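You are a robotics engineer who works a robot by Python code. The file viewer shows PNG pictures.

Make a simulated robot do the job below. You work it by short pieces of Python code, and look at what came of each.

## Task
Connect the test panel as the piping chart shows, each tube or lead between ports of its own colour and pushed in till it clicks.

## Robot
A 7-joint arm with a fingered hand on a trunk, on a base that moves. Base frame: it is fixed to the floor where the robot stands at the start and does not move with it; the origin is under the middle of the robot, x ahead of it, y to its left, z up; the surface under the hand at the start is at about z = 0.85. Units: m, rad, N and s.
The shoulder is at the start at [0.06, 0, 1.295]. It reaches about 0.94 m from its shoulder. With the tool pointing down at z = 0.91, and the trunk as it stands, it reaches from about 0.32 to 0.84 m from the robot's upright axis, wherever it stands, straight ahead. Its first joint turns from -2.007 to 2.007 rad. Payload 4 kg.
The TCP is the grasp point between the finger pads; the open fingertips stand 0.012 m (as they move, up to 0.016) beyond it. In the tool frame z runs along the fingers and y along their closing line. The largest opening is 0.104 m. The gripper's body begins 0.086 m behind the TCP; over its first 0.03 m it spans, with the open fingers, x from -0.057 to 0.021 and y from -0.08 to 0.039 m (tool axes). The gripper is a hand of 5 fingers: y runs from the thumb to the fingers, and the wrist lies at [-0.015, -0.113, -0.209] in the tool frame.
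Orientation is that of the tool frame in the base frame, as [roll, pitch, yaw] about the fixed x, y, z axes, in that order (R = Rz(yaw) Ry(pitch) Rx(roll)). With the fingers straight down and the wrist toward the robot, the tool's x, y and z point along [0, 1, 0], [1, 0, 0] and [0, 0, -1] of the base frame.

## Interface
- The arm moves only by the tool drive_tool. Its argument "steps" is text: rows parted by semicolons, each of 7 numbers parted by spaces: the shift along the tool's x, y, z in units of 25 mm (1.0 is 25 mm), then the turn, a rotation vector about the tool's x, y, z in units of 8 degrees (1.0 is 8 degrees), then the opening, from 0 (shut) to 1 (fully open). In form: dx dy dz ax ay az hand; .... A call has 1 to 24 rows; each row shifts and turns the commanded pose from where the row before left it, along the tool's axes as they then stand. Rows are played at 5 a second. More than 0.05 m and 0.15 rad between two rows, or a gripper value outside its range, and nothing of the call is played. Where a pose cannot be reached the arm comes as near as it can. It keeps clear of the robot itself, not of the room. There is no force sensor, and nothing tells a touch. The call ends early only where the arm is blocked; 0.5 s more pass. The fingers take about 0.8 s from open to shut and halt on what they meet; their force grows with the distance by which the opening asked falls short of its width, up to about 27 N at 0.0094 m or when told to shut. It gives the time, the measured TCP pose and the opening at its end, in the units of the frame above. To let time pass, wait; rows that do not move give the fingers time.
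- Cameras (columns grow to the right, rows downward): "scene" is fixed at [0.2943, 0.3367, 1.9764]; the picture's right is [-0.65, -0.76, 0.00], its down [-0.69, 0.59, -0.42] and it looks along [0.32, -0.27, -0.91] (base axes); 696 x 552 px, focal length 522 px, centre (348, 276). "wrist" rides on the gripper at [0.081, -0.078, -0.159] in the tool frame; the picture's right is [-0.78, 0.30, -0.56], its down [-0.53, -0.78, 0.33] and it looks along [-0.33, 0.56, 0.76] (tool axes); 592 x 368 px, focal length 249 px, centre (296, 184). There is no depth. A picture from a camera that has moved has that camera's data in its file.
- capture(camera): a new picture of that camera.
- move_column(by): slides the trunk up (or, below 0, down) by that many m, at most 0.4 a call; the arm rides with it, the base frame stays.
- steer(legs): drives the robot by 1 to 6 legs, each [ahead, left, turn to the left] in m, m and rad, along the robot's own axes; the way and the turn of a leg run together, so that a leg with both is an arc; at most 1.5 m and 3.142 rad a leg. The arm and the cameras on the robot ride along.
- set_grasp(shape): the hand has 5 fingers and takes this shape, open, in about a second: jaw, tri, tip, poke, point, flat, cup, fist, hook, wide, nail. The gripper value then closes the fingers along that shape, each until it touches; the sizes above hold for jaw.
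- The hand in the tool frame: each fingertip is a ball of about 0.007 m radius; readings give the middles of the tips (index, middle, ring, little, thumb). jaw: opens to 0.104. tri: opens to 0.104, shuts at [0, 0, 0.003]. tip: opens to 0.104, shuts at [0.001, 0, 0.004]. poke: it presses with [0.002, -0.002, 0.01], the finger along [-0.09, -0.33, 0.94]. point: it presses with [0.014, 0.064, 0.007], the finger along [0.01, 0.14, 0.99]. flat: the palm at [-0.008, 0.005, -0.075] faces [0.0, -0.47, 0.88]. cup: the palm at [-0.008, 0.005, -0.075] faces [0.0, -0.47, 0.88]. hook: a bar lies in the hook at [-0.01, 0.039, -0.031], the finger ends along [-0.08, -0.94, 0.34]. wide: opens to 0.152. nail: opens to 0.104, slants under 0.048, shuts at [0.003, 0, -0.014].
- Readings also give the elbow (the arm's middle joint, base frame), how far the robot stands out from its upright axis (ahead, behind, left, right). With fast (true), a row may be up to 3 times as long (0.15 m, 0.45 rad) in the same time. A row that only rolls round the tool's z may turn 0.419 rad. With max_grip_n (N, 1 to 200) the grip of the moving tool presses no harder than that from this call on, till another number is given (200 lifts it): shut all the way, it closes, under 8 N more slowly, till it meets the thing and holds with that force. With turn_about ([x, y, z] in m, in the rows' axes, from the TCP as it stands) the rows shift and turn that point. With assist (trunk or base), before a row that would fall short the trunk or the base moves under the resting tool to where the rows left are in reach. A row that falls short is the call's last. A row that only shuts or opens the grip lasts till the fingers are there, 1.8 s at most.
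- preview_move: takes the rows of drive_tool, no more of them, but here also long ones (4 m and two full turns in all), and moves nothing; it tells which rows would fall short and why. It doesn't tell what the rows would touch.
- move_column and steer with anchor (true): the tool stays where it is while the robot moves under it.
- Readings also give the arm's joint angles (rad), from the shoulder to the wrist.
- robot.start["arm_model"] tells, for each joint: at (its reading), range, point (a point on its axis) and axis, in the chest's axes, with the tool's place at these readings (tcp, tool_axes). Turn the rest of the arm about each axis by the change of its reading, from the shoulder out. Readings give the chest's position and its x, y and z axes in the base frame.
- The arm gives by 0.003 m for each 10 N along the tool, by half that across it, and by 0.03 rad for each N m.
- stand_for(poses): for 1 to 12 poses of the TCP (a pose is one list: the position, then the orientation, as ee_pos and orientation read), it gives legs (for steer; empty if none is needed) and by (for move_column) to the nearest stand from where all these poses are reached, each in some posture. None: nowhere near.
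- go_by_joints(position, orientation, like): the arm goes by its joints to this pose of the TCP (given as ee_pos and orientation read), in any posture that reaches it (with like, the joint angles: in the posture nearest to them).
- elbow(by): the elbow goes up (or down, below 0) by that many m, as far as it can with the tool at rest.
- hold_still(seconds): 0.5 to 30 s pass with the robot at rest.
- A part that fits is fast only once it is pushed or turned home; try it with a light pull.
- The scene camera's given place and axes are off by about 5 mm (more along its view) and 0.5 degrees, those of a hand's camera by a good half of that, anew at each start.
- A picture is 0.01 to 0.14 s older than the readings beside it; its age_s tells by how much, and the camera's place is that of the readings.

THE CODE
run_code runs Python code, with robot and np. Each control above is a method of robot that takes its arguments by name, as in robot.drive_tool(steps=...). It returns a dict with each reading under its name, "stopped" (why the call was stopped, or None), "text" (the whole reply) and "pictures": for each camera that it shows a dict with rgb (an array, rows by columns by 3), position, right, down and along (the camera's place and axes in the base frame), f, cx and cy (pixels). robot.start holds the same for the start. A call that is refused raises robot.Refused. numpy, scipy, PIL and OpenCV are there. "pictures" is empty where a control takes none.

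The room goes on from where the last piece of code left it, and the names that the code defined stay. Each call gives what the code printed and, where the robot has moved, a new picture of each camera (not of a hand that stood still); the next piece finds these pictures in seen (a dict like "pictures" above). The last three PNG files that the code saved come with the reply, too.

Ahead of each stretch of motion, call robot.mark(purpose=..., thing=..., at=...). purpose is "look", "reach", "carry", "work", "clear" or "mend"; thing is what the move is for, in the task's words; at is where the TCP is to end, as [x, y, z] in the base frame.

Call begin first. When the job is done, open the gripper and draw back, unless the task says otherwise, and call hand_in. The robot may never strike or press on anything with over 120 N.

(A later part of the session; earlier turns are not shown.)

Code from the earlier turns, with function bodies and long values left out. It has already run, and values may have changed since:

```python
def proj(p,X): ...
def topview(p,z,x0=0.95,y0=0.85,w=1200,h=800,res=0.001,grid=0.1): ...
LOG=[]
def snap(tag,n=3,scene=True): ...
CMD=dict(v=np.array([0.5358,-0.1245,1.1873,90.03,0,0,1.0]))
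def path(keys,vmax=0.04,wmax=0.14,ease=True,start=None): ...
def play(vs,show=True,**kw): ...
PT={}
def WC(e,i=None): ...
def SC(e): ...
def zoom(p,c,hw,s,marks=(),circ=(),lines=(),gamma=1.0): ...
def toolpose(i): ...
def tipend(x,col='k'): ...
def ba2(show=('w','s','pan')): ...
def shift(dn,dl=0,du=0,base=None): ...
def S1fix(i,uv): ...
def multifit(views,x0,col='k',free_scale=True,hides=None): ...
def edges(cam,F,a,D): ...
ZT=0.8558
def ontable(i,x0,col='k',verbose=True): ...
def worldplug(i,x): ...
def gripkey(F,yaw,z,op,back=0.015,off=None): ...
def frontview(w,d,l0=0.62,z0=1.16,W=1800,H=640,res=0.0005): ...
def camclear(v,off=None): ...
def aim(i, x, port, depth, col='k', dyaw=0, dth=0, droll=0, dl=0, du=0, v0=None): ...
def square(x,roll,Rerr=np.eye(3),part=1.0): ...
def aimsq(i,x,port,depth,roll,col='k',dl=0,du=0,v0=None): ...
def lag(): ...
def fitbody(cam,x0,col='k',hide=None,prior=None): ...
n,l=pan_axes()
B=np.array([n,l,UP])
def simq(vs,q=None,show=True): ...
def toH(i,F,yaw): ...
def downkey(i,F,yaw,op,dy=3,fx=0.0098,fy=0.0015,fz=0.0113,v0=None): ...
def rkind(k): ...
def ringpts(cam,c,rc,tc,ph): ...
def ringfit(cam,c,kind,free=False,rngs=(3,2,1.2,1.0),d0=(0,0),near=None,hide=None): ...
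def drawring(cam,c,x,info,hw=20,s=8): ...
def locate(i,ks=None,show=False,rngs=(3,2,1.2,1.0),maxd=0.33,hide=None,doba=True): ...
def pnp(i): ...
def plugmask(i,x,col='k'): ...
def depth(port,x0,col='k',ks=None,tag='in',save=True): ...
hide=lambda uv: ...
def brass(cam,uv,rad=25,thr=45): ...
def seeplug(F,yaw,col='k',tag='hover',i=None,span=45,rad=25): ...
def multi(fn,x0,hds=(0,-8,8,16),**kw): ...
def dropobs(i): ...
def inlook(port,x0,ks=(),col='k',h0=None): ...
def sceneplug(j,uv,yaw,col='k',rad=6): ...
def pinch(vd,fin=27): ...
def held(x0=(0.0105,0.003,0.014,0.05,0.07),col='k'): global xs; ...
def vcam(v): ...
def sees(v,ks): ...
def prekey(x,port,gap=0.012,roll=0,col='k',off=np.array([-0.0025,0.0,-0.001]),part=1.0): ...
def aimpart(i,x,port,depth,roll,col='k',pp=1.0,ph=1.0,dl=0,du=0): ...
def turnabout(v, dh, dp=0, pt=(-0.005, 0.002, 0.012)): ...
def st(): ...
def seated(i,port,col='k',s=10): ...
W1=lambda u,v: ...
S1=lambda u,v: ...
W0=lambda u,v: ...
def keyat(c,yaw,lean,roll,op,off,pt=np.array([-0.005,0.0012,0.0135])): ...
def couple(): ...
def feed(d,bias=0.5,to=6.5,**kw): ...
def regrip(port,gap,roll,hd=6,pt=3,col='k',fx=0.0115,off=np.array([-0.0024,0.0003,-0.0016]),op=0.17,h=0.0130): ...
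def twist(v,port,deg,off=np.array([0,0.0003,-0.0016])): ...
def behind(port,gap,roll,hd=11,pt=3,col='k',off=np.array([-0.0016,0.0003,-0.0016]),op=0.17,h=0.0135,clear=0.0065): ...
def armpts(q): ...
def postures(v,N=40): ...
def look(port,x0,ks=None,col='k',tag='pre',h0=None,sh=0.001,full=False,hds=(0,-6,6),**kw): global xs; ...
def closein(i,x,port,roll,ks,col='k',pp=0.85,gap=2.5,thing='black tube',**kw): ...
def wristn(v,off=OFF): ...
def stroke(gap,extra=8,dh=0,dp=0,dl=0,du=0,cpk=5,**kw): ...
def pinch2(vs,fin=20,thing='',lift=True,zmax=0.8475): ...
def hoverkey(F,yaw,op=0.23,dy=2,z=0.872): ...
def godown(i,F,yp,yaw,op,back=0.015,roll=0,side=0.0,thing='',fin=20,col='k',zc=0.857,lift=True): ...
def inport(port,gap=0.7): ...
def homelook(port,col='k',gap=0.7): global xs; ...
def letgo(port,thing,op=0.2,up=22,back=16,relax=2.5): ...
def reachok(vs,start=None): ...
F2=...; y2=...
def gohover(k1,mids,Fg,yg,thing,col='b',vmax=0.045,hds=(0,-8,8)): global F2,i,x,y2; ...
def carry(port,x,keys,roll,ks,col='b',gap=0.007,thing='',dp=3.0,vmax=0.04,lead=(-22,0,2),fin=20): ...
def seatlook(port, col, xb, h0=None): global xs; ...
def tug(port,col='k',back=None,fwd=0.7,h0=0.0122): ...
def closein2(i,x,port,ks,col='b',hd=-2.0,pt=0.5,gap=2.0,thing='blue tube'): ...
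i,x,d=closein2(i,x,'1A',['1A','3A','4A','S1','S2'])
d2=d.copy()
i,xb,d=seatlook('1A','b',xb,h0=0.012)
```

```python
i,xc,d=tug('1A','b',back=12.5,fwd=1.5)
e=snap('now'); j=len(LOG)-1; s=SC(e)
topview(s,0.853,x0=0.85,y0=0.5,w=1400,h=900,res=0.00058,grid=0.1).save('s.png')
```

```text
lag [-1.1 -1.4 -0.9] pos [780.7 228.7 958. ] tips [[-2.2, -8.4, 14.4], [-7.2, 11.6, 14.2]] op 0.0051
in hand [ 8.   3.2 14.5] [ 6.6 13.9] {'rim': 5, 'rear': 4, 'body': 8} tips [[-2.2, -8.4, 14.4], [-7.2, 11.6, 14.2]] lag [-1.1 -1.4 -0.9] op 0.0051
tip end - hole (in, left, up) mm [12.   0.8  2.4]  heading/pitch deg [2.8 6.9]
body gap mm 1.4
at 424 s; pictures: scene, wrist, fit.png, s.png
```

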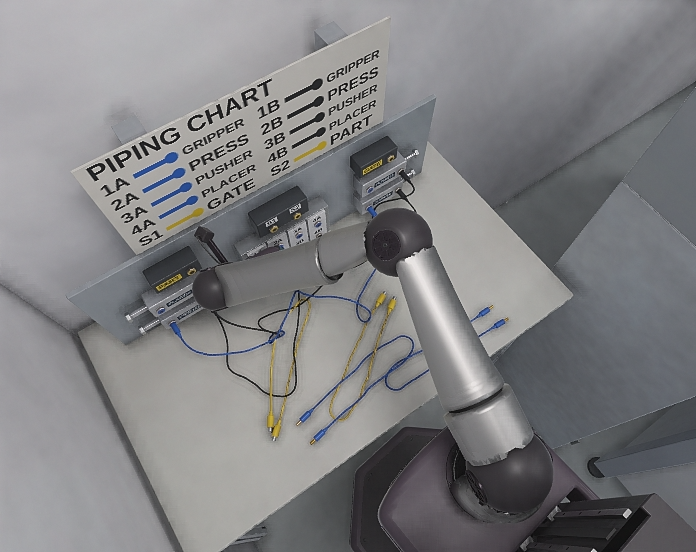

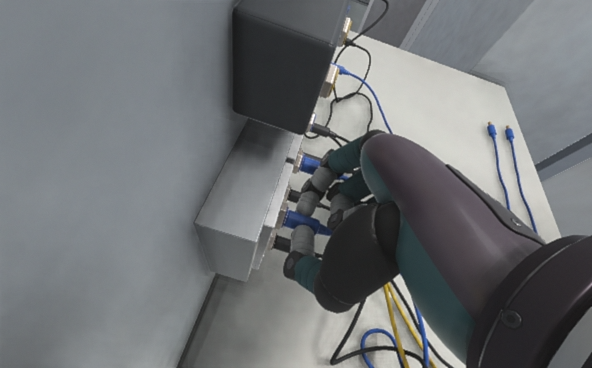

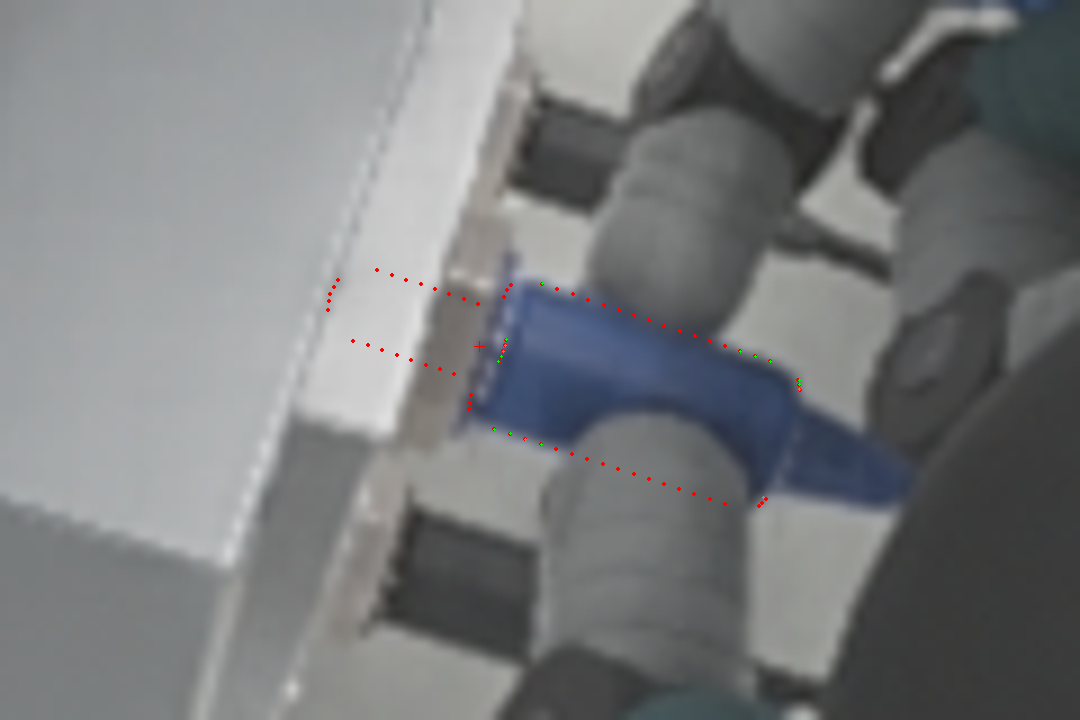

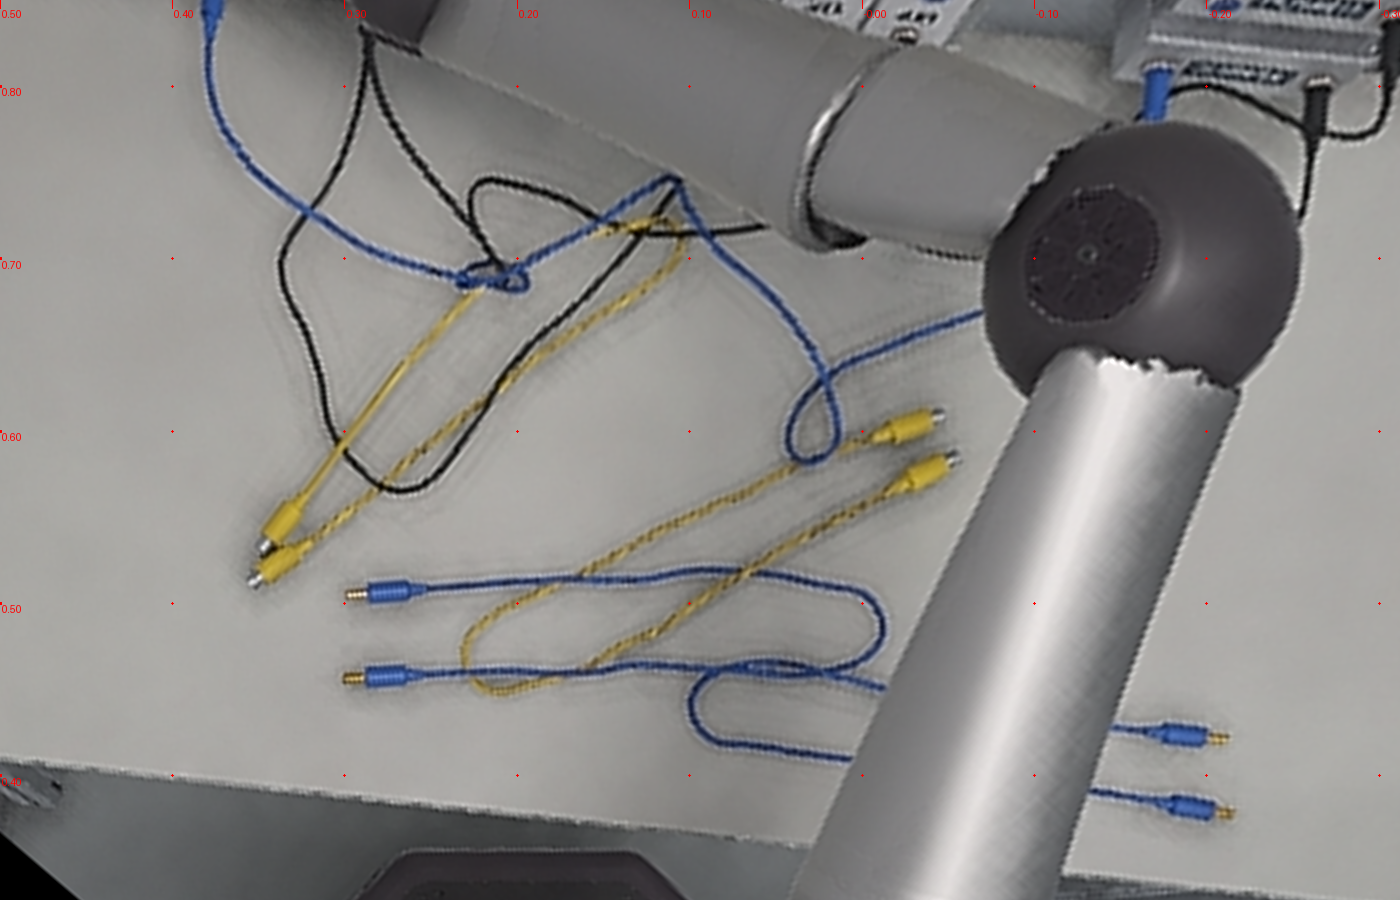

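```python
play([shift(-2.5,0,0.3),shift(-2.5,0,0.3)],show=False); st(); i,xc,d=seatlook('1A','b',None,h0=0.0122)
```

```text
lag [ 1.2 -1.6 -1.1] pos [780.4 228.5 958.1] tips [[-2.6, -8.2, 13.5], [-7.2, 11.6, 14.2]] op 0.0047
in hand [ 8.   2.4 12.6] [2.2 4.3] {'rim': 1, 'front': 6, 'rear': 5, 'body': 8} tips [[-2.6, -8.2, 13.5], [-7.2, 11.6, 14.2]] lag [ 1.2 -1.6 -1.1] op 0.0047
tip end - hole (in, left, up) mm [11.6 -1.2 -1.7]  heading/pitch deg [-1.4 -2.8]
body gap mm 1.9
at 425 s; pictures: scene, wrist, fit.png
```

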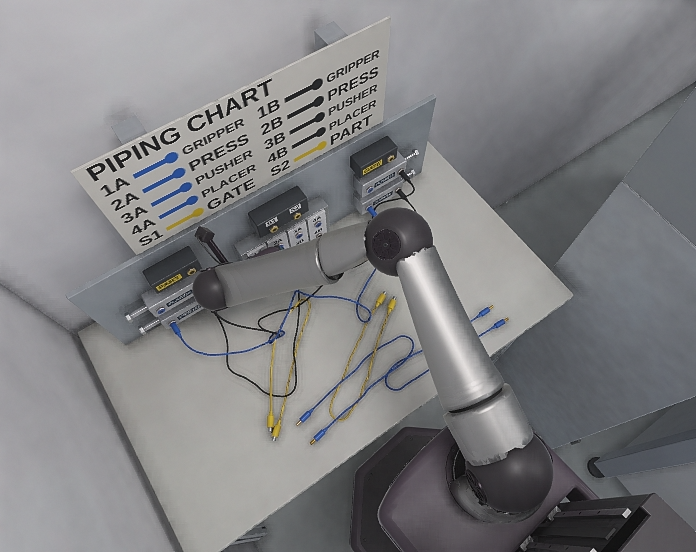

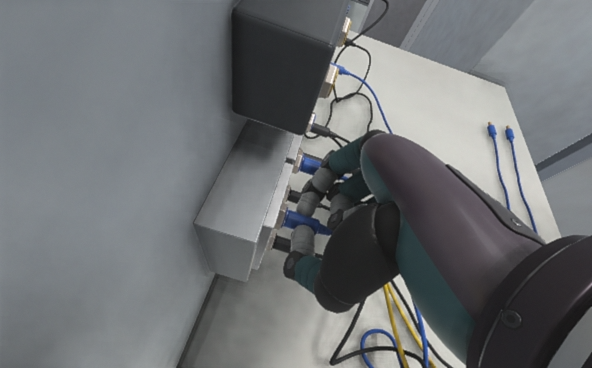

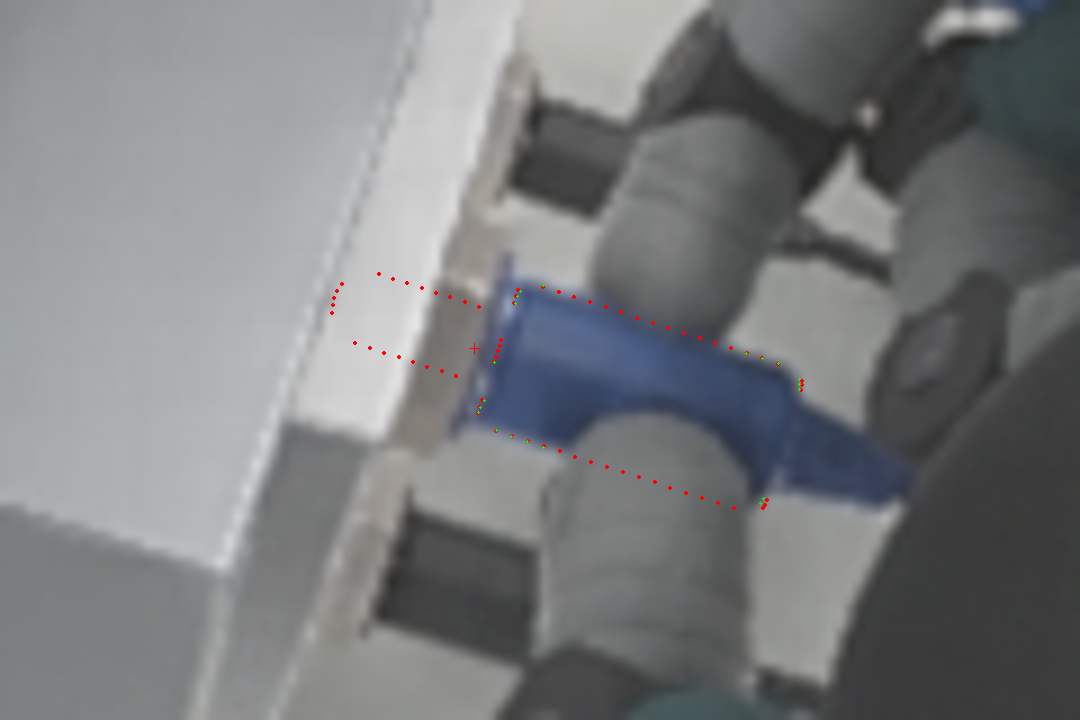

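```python
Fg,yg=sceneplug(j,proj(s,[0.505,0.293,ZT]),92,'b',rad=5)
hov=hoverkey(Fg,yg,0.2,0)
mids=[[0.69,0.185,1.01,10,28,0,0.2],[0.58,0.245,0.965,55,30,0,0.2],[hov[0]+0.008,hov[1]-0.004,0.897,hov[3]-5,30,0,0.2],hov]
vs=path([shift(-14,0,22)]+mids,vmax=0.045); print(min(camclear(v) for v in vs),simq(vs,show=False)[-1].round(2))
if reachok(vs):
    k1=letgo('1A','blue tube',relax=3,up=21,back=19,op=0.19)
    gohover(k1,mids,Fg,yg,'blue tube, plug for 4A')
```

```text
scene plug front [0.5052 0.2883 0.8558] heading 94.0
34.4 [ 0.31  1.12  0.38  2.38 -0.32 -0.91  0.15]
t 429.4 pos [0.508  0.2751 0.872 ] err mm [-2.2 -2.1  0. ] deg [-0.09 -0.09  0.03] open 0.0206 q [ 0.6   1.27  0.62  2.39 -0.19 -0.83 -0.25] elb [0.4765, -0.0688, 1.3093] chest [0.1415, 0.1201, 1.204]
[ 10.5  -0.1 -17.3] {'end': (5, -0.11), 'body': (17, -0.07), 'front': (6, 0.1), 'tip': (16, -0.09), 'rim': (5, -0.08), 'rear': (3, -0.17)} [0.5066 0.2866 0.8558] 95.0
at 429 s; pictures: scene, wrist, fit.png
```

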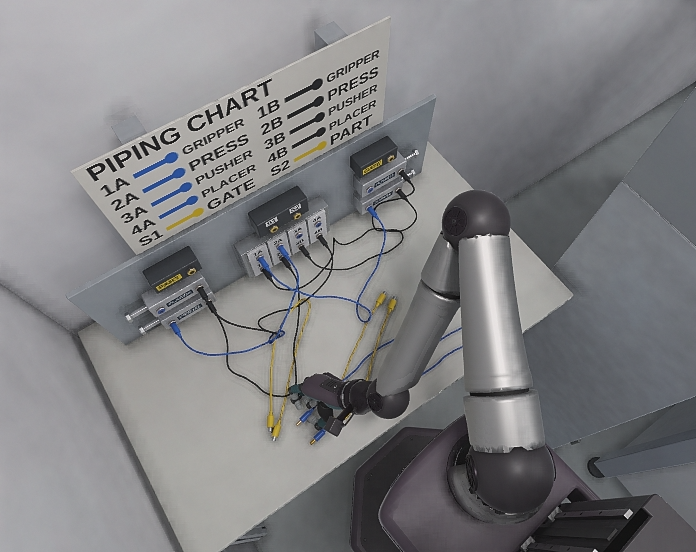

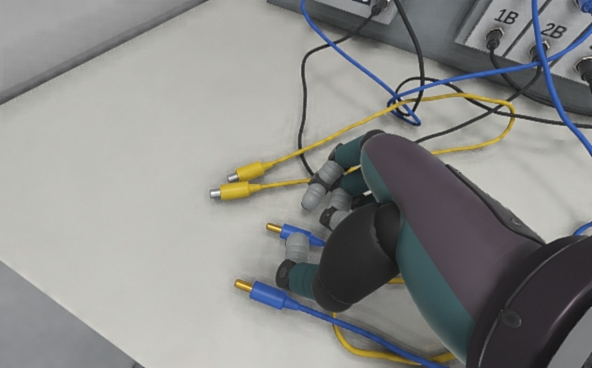

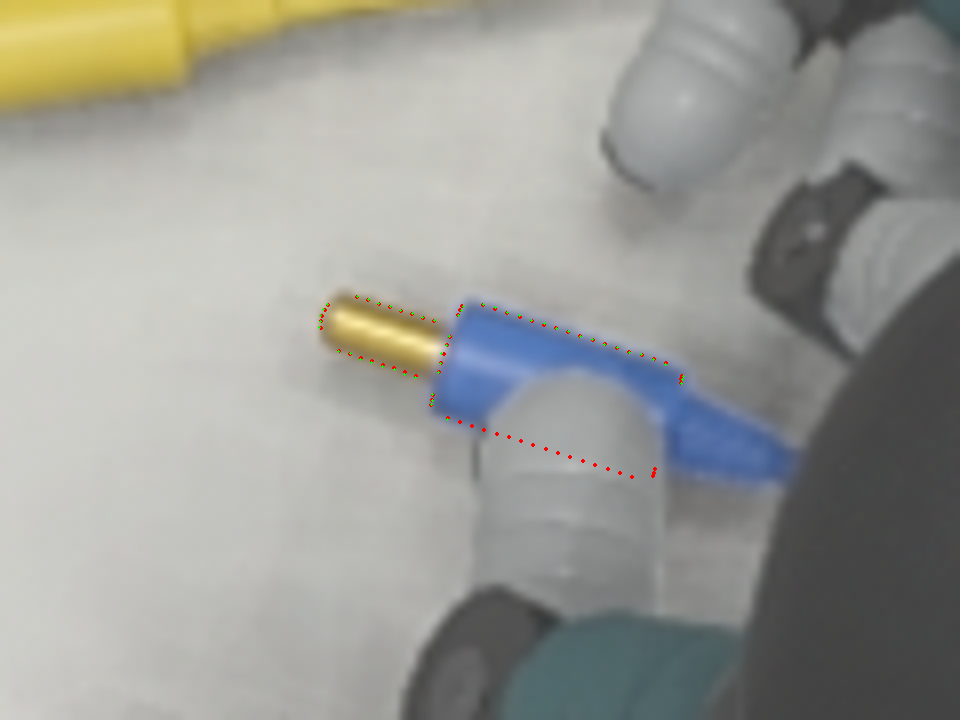

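```python
if godown(i,F2,y2,95,0.2,back=0.0162,side=-0.0015,thing='blue tube, plug for 4A',col='b'): i,x=held((0.0105,0.0023,0.012,0.02,0.03),'b')
```

```text
t 430.5 pos [0.51   0.2745 0.8451] err mm [-3.2 -2.2  2.7] deg [ 0.07  0.09 -0.07] open 0.021 q [ 0.6   1.35  0.57  2.32 -0.26 -0.83 -0.26] elb [0.4818, -0.0745, 1.2821] chest [0.1412, 0.12, 1.2042]
t 432.7 pos [0.5118 0.274  0.8584] err mm [-1.4 -2.7 -2. ] deg [-0.22  0.16 -0.02] open 0.006 q [ 0.61  1.31  0.6   2.35 -0.22 -0.81 -0.26] elb [0.4747, -0.0742, 1.2954] chest [0.1412, 0.1213, 1.2057]
fit [10.4  2.9 12.7] [2.9 0.1] {'end': (5, -0.04), 'body': (8, 0.03), 'front': (6, 0.17), 'tip': (15, -0.04), 'rim': (5, -0.23), 'rear': (3, 0.03)}
tips [[-3.4, -8.5, 14.0], [-6.1, 11.4, 14.7]] op 0.006
at 433 s; pictures: scene, wrist, fit.png
```

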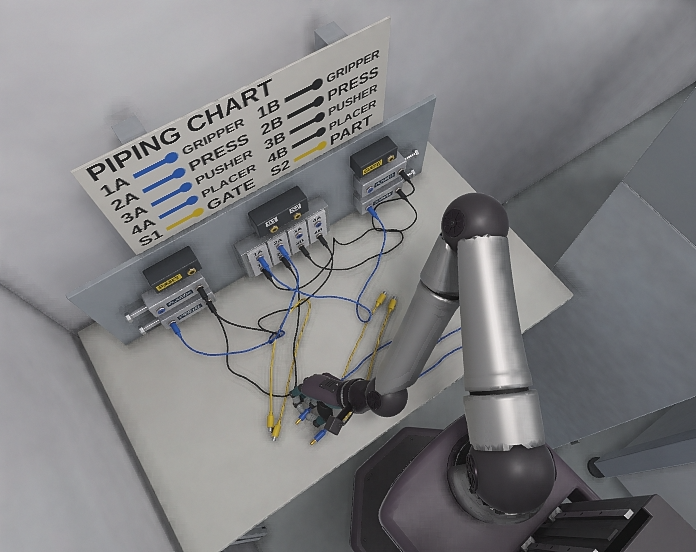

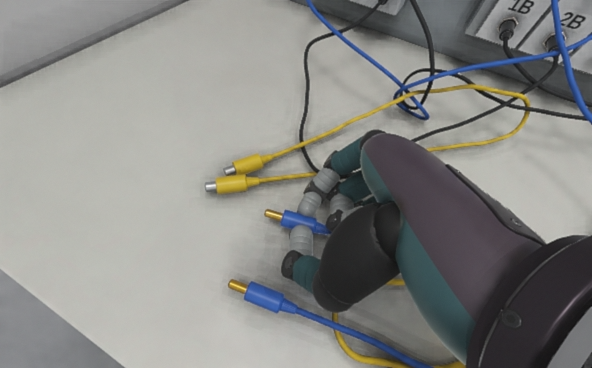

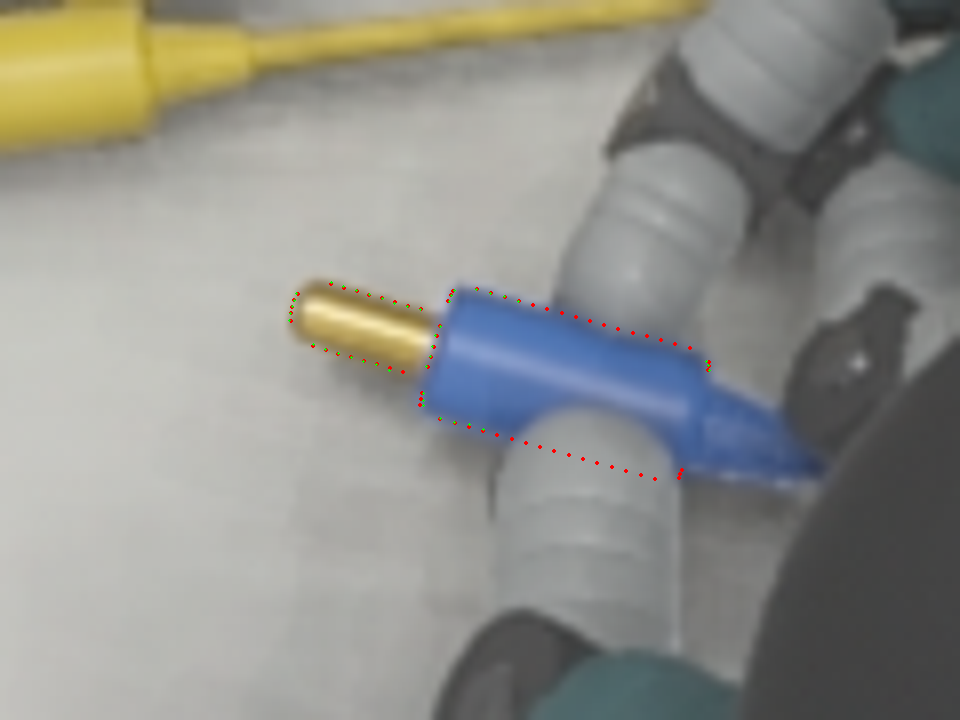

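```python
i,x,d=carry('4A',x,[[0.522,0.268,0.895,91,30,0,0],[0.60,0.16,0.975,52,29,0,0],[0.675,0.02,0.99,8,28,0,0],[0.72,-0.006,0.975,-8,27,0,0]],0,['3A','4A','S2','RuA'],thing='blue tube to port 4A',gap=0.006,vmax=0.045,lead=(-18,0,2))
```

```text
camera room 32.7 wrist 0.656 q [ 0.37  0.98  0.53  1.63  1.54 -1.07 -0.15]
t 436.5 pos [ 0.7623 -0.004   0.9595] err mm [-3.5 -1.7  0.2] deg [-0.08  0.34  0.17] open 0.0061 q [ 0.47  1.03  0.68  1.64  1.45 -1.18 -0.17] elb [0.4699, -0.0159, 1.3844] chest [0.1428, 0.1202, 1.2052]
fit [10.9  2.4 11.7] [3.9 3.4] {'end': (5, 0.03), 'body': (8, -0.19), 'front': (6, -0.02), 'tip': (16, 0.05), 'rim': (5, 0.0), 'rear': (3, 0.08)}
resid {'3A': [0.3, 0.1], '4A': [0.1, 0.4], 'S2': [-0.1, -0.2], 'RuA': [-0.2, -0.2]} nz [-0.2 -0.3 -0.5  0.2  0.1  0.9]
tip end - hole (in, left, up) mm [-6.1 -0.4  0.1]  heading/pitch deg [ 1.1 -0. ]
 with own rim: [-6.1 -0.2  0. ]
 tips [[-3.4, -8.5, 14.0], [-6.1, 11.4, 14.7]] height at pinch 10.8 op 0.0061 lag [-3.3 -2.   0.2]
at 437 s; pictures: scene, wrist, fit.png
```

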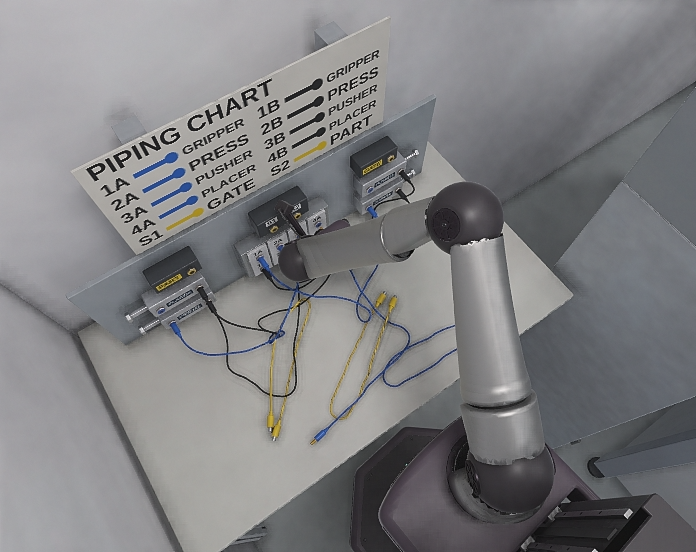

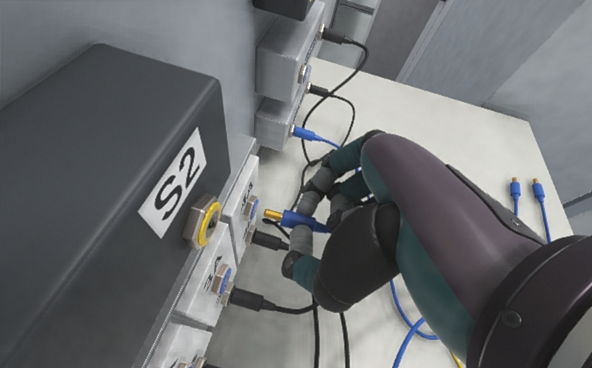

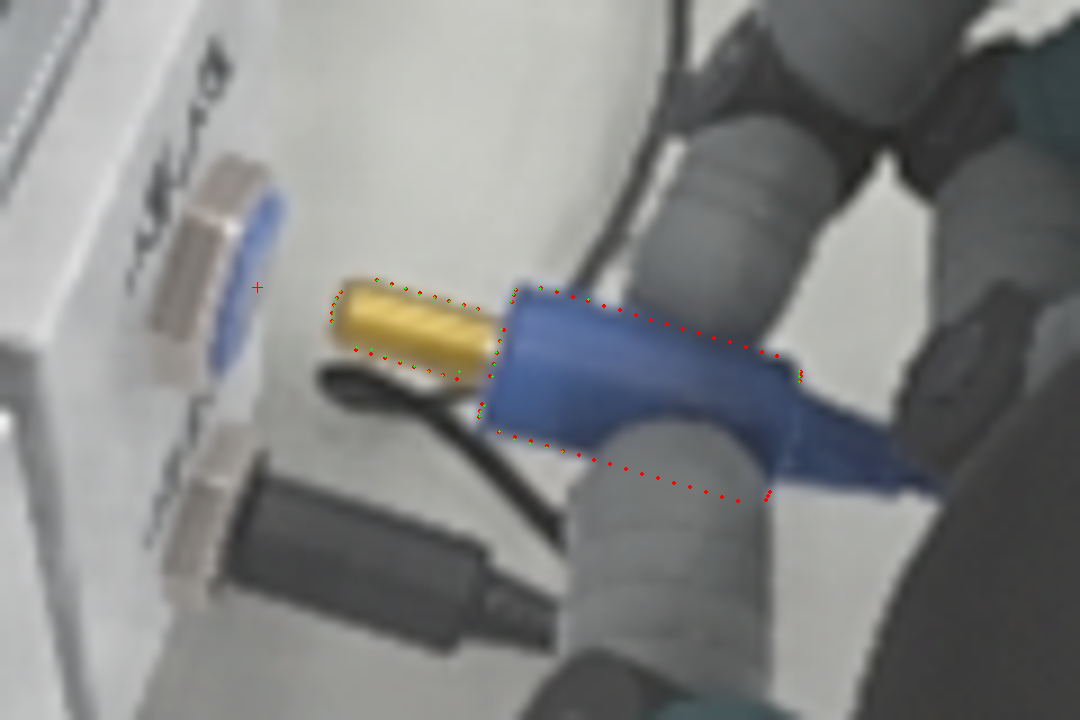

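```python
i,x,d=closein2(i,x,'4A',['3A','4A','S2','RuA'],hd=-1.5,pt=0)
```

```text
[  0.77    -0.0012   0.9592 -11.7178  26.8802   0.       0.    ] camera room 30.3
fit [11.   2.2 11.5] [4.1 3.2] {'end': (5, 0.01), 'body': (5, 0.22), 'front': (3, 0.02), 'tip': (14, 0.27), 'rim': (5, 0.03), 'rear': (3, -0.07)}
resid {'4A': [0.1, 0.3], 'S2': [0.1, -0.1], 'RuA': [-0.3, -0.1]} nz [0.6 0.6 0.2 0.3 0.4 0.7]
tip end - hole (in, left, up) mm [-1.9 -0.2 -2.1]  heading/pitch deg [-1.5 -0.2]
 with own rim: [-1.9 -0.1 -2.2]
 tips [[-3.4, -8.5, 14.0], [-6.1, 11.4, 14.7]] height at pinch 10.6 op 0.0061 lag [-1.9 -2.2  0.4]
at 437 s; pictures: scene, wrist, fit.png
```

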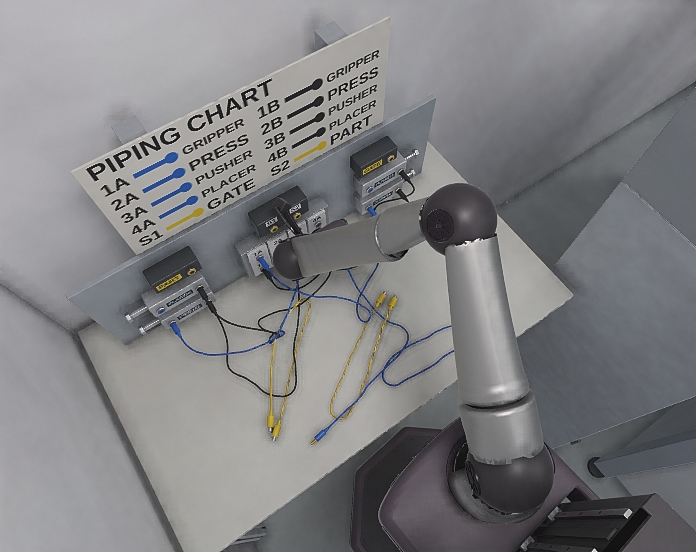

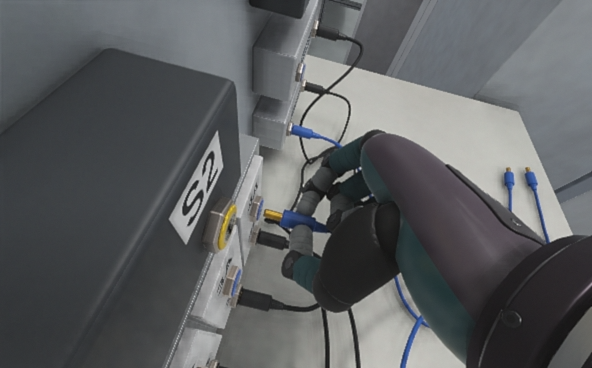

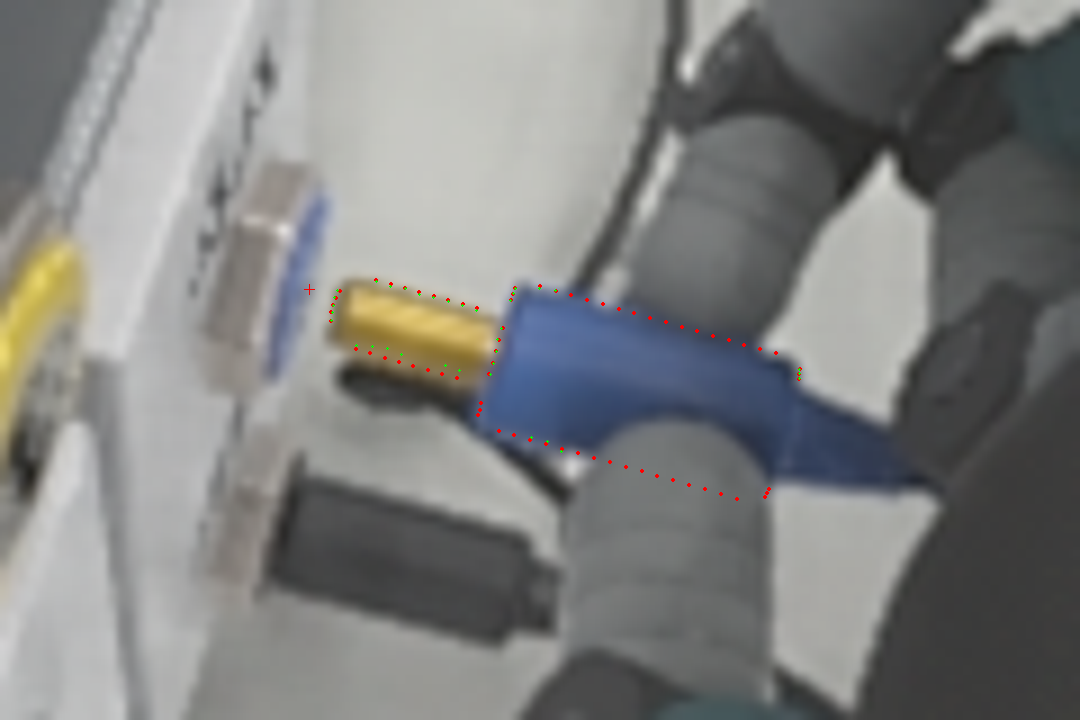

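```python
for k in (i-1,i):
    e_=LOG[k]; T=e_['p']+e_['R']@tipend(e_['x'],'b'); p,R=toolpose(k)
    print(k,'cmd',(B@e_['cmd'][:3]*1e3).round(1),'raw',(B@e_['p']*1e3).round(1),'corr',(B@p*1e3).round(1),'raw tip',(B@(T-PT['4A'])*1e3).round(1),'cam',(B@e_['w']['position']*1e3).round(1),(B@WC(e_,k)['position']*1e3).round(1))
locate(i,['3A','4A','S2','RuA'],show=True,doba=False,hide=plugmask(i,x,'b'));
```

```text
232 cmd [761.6  80.1 959.3] raw [758.3  78.1 959.5] corr [758.5  79.7 959.5] raw tip [-6.3 -1.9  0.1] cam [ 763.2  158.1 1137.1] [ 765.5  158.  1131.2]
233 cmd [765.6  81.7 959.2] raw [763.8  79.5 959.6] corr [762.5  81.3 957.5] raw tip [-0.7 -2.  -0. ] cam [ 772.1  158.7 1136.2] [ 773.4  158.8 1129.4]
at 437 s; pictures: rings.png
```

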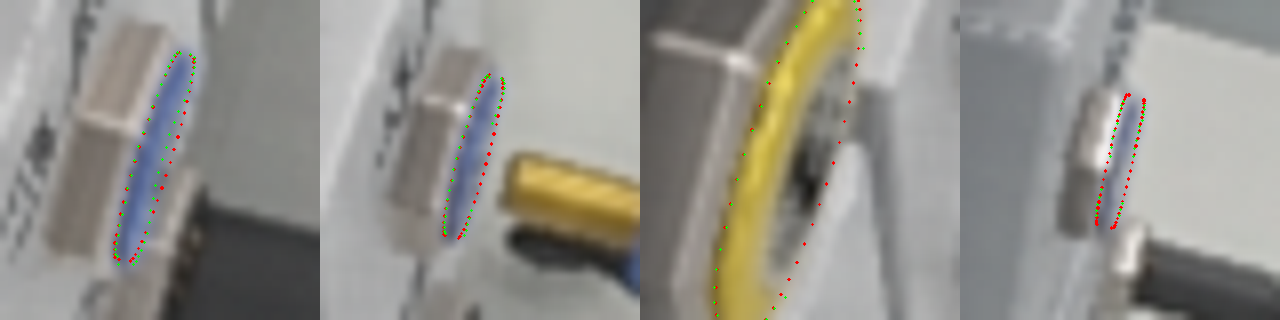

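```python
feed(np.array([-0.0019,0.0005,-0.0009]),bias=0.0,to=5.0,show=False); st()
i,xb,d=inlook('4A',x,col='b')
```

```text
lag [-3.2 -3.7 -1.4] pos [769.3  77.5 958.4] tips [[-2.6, -9.1, 14.5], [-6.1, 11.4, 14.7]] op 0.0061
in hand [10.6  2.3 11.3] [5.  2.5] tips [[-2.6, -9.1, 14.5], [-6.1, 11.4, 14.7]] lag [-3.2 -3.7 -1.4] op 0.0061
tip end - hole (in, left, up) mm [ 2.9 -0.9 -1.8]  heading/pitch deg [-0.6 -1. ]
body gap mm 10.5
at 438 s; pictures: scene, wrist, fit.png
```

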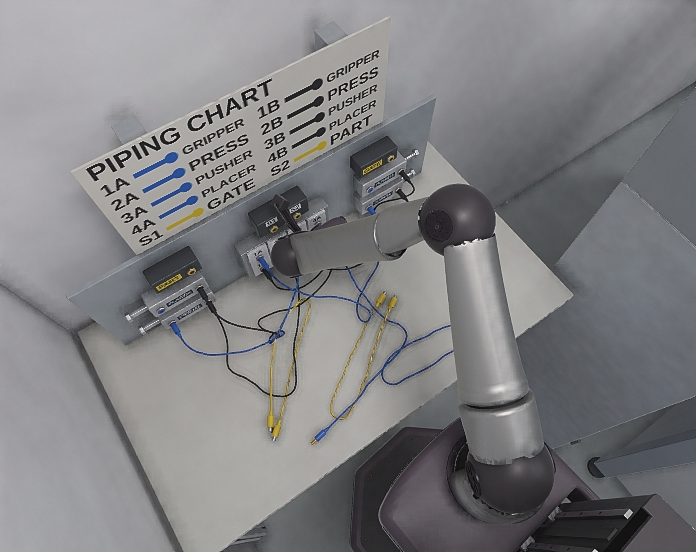

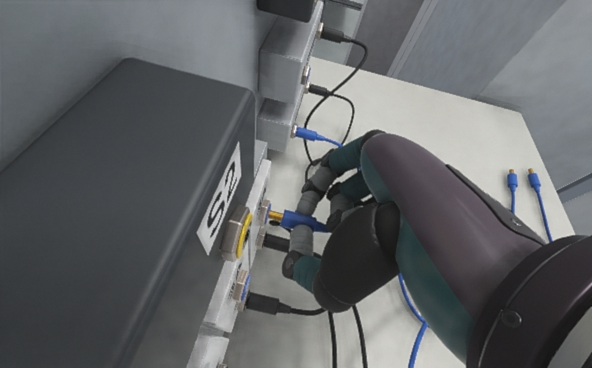

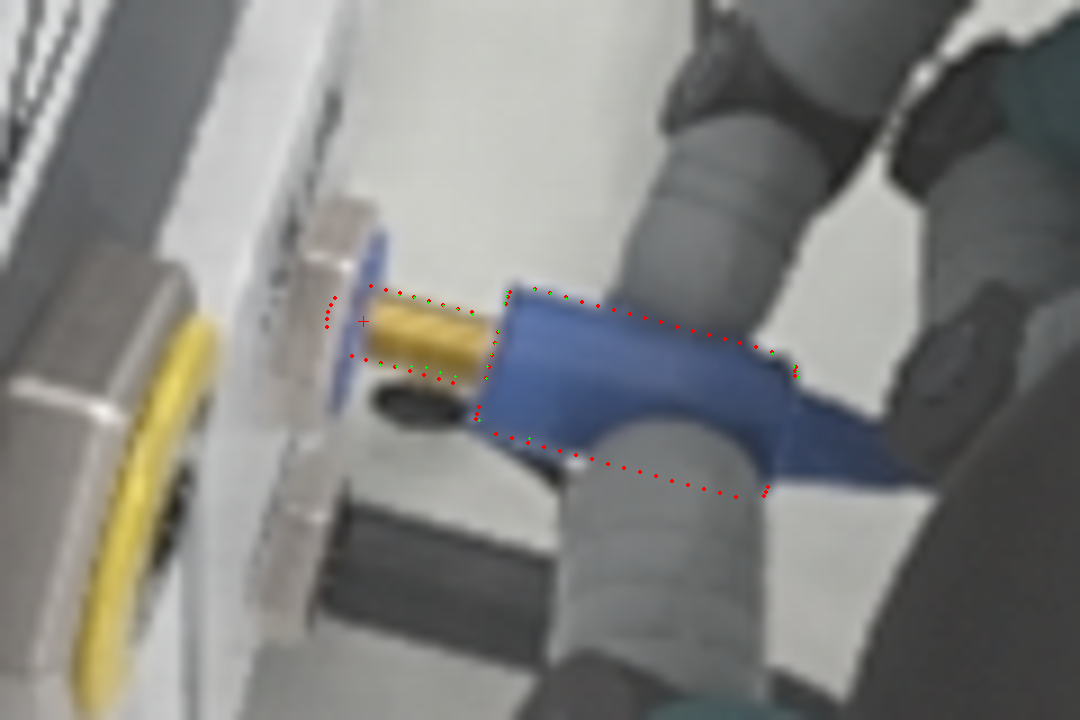

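```python
def stroke(gap,extra=12,dh=2,dp=0,dl=0,du=0,cpk=5,**kw):
    cp=couple(); b=CMD['v'].copy(); out=[]
    for f,c_,r_ in ((0.2,0.15,0.5),(0.42,0.45,1),(0.64,0.75,1),(0.84,0.95,1),(1,1,1)):
        v=turnabout(b,dh*r_,dp*r_,pt=(0.012,0.002,0.012)) if (dh or dp) else b
        out.append(shift((gap+extra)*f,dl*(0.5*r_+0.5*c_)+cp[0]*cpk*c_,du*r_+cp[1]*cpk*c_,base=v))
    play(out,show=False,**kw); st()
stroke(10.3,12,dh=2,dp=0,dl=0.9,du=-0.4,cpk=5.5,max_grip_n=22)
i,xb,d=seatlook('4A','b',xb,h0=0.011)
```

```text
lag [-11.3  -2.4   0.2] pos [783.5  80.  957.7] tips [[-3.4, -9.1, 13.9], [-10.7, 11.4, 14.0]] op 0.0056
in hand [-1.   5.6 11.3] [28.1  2.9] {'body': 6, 'front': 2, 'tip': 3, 'rim': 5} tips [[-3.4, -9.1, 13.9], [-10.7, 11.4, 14.0]] lag [-11.3  -2.4   0.2] op 0.0056
tip end - hole (in, left, up) mm [ 4.3  9.3 -0.7]  heading/pitch deg [19.7 -0. ]
body gap mm 9.2
at 440 s; pictures: scene, wrist, fit.png
```

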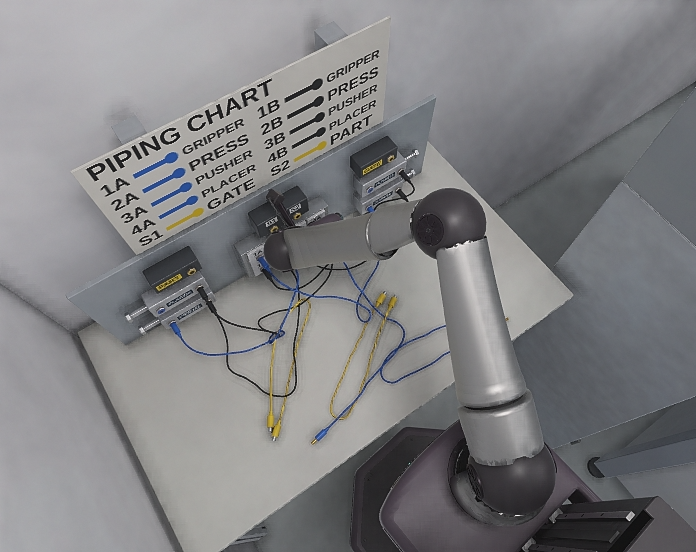

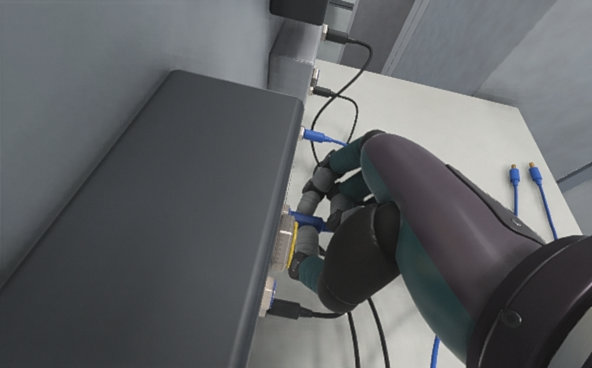

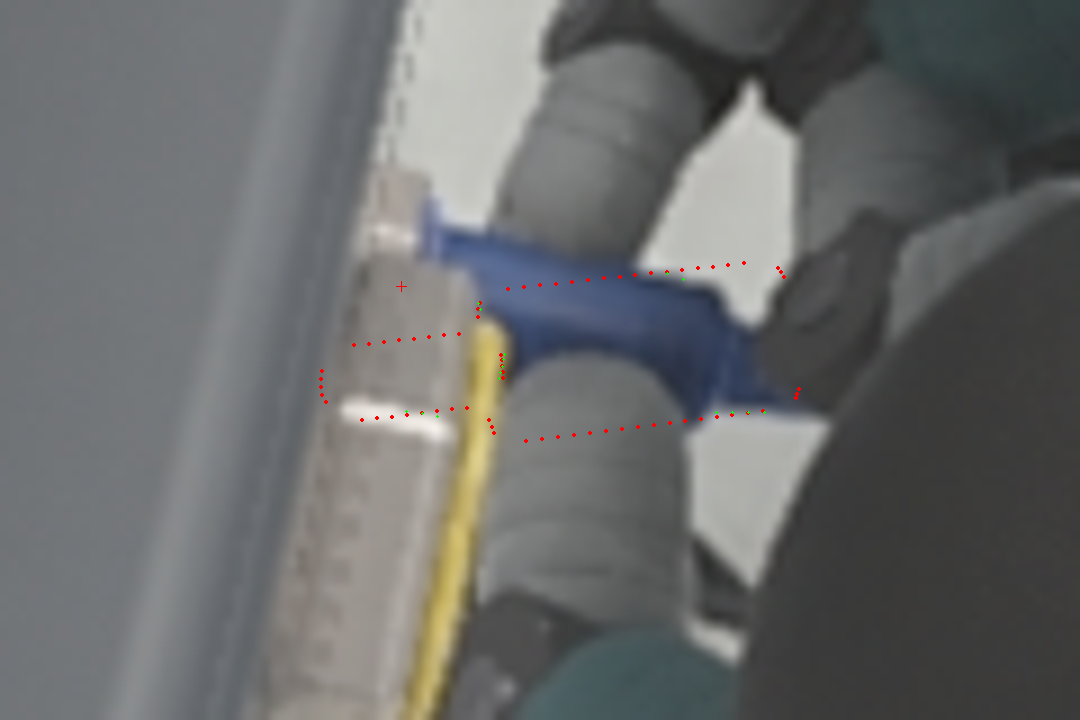

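```python
def portzoom(port,name='fit.png',k=None):
    k=len(LOG)-1 if k is None else k; w=WC(LOG[k],k); zoom(w,proj(w,PT[port]-0.008*n),(45,32),12,gamma=0.7).save(name)
def tug(port,col='k',back=None,fwd=0.7):
    lg=np.array(lag()); back=-lg[0]+4.5 if back is None else back
    q=np.array([lg[1]+1.3,lg[2]+1.0]); z=shift(-back,*q)
    play([shift(fwd),shift(-back*0.4,*(q*0.5)),z,z],show=False); st(); snap('now'); portzoom(port)
tug('4A','b')
j=len(LOG)-1; s=SC(LOG[j]); topview(s,0.853,x0=0.85,y0=0.5,w=1400,h=900,res=0.00058,grid=0.1).save('s.png')
```

```text
lag [ 2.2 -1.6 -0.2] pos [781.3  79.7 958.5] tips [[-2.9, -7.7, 12.9], [-7.5, 11.4, 13.0]] op 0.0041
at 441 s; pictures: scene, wrist, fit.png, s.png
```

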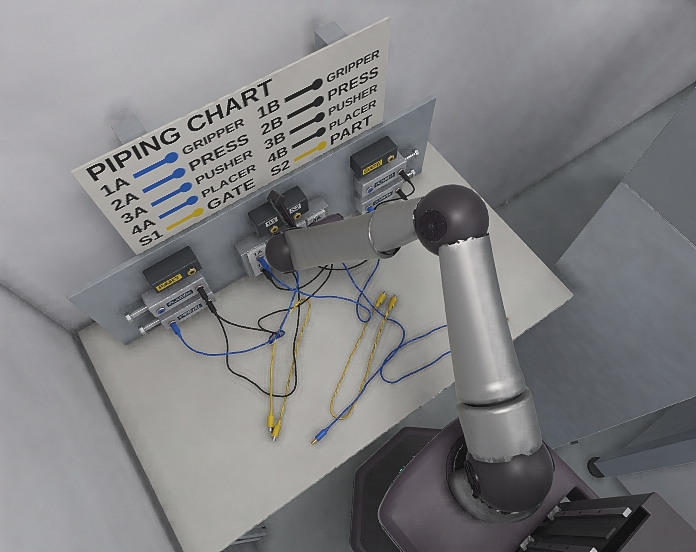

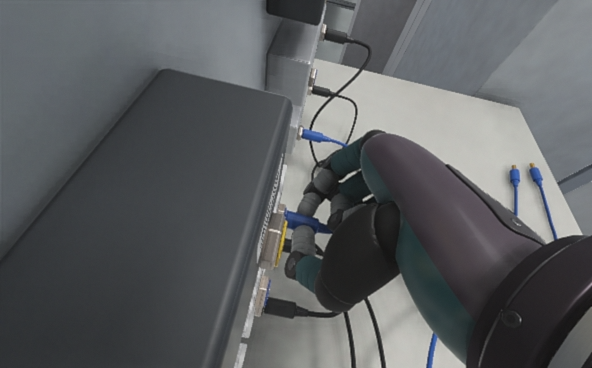

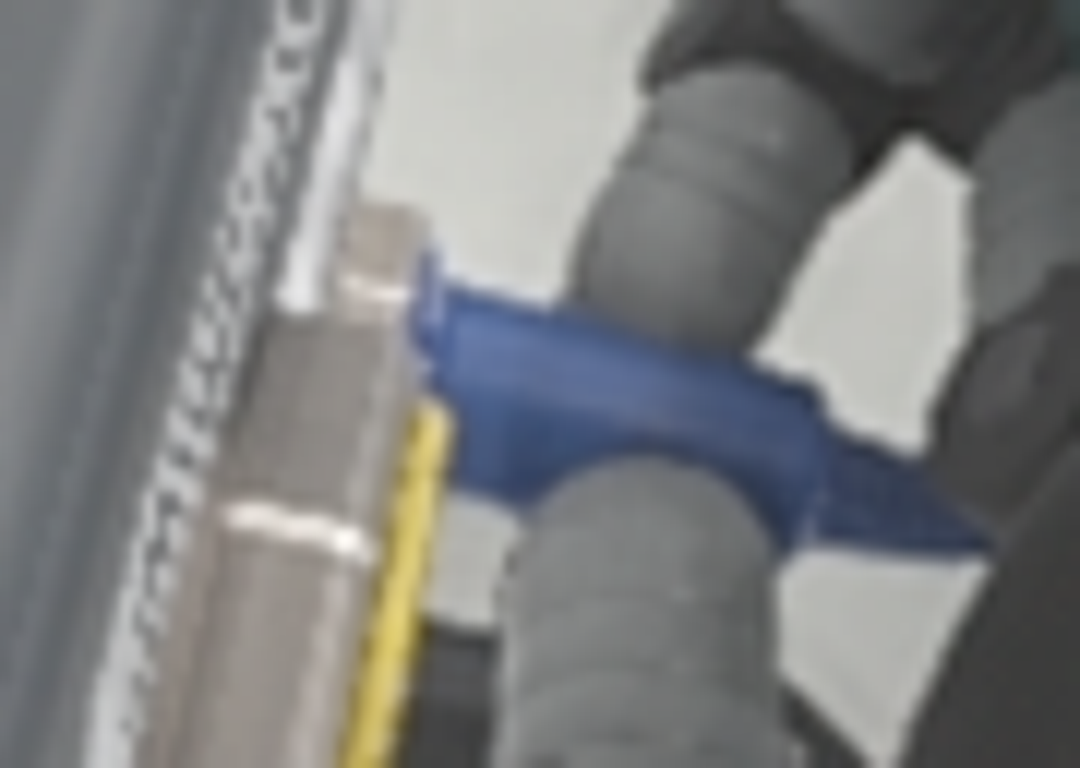

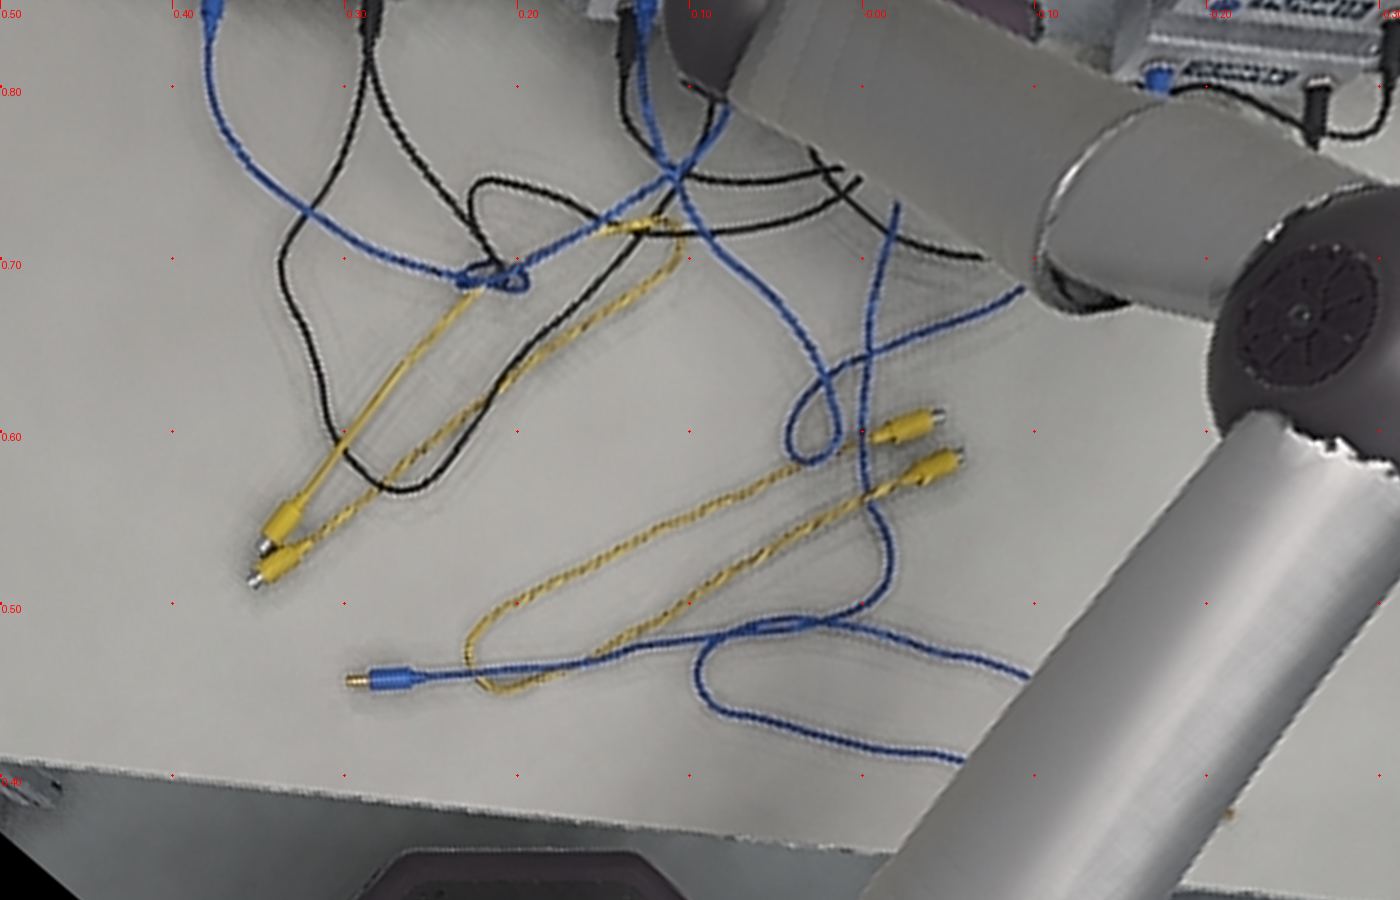

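```python
Fg,yg=sceneplug(j,proj(s,[0.455,0.293,ZT]),92,'b',rad=5)
hov=hoverkey(Fg,yg,0.23,0)
mids=[[0.67,0.06,1.015,8,28,0,0.22],[0.54,0.20,0.965,55,30,0,0.23],[hov[0]+0.008,hov[1]-0.008,0.897,hov[3]-5,30,0,0.23],hov]
vs=path([shift(-14,0,22)]+mids,vmax=0.045); print(min(camclear(v) for v in vs),simq(vs,show=False)[-1].round(2))
lo=hov.copy(); lo[2]=0.843
if reachok(vs+[lo]):
    k1=letgo('4A','blue tube',relax=4,up=21,back=19,op=0.2)
    gohover(k1,mids,Fg,yg,'blue tube, plug for PLACER')
```

```text
scene plug front [0.4553 0.2868 0.8558] heading 93.0
42.7 [ 0.33  1.22  0.38  2.5  -0.29 -1.1   0.04]
t 445.7 pos [0.4585 0.2741 0.8714] err mm [-1.6 -1.5 -0.6] deg [0.02 0.13 0.01] open 0.0232 q [ 0.44  1.27  0.46  2.5  -0.27 -1.06 -0.09] elb [0.5019, -0.0215, 1.3073] chest [0.1417, 0.121, 1.2048]
[  9.6   1.  -15. ] {'end': (5, 0.18), 'body': (18, -0.01), 'front': (6, 0.08), 'tip': (16, -0.05), 'rim': (5, -0.13), 'rear': (3, 0.17)} [0.4549 0.286  0.8558] 93.2
at 446 s; pictures: scene, wrist, fit.png
```

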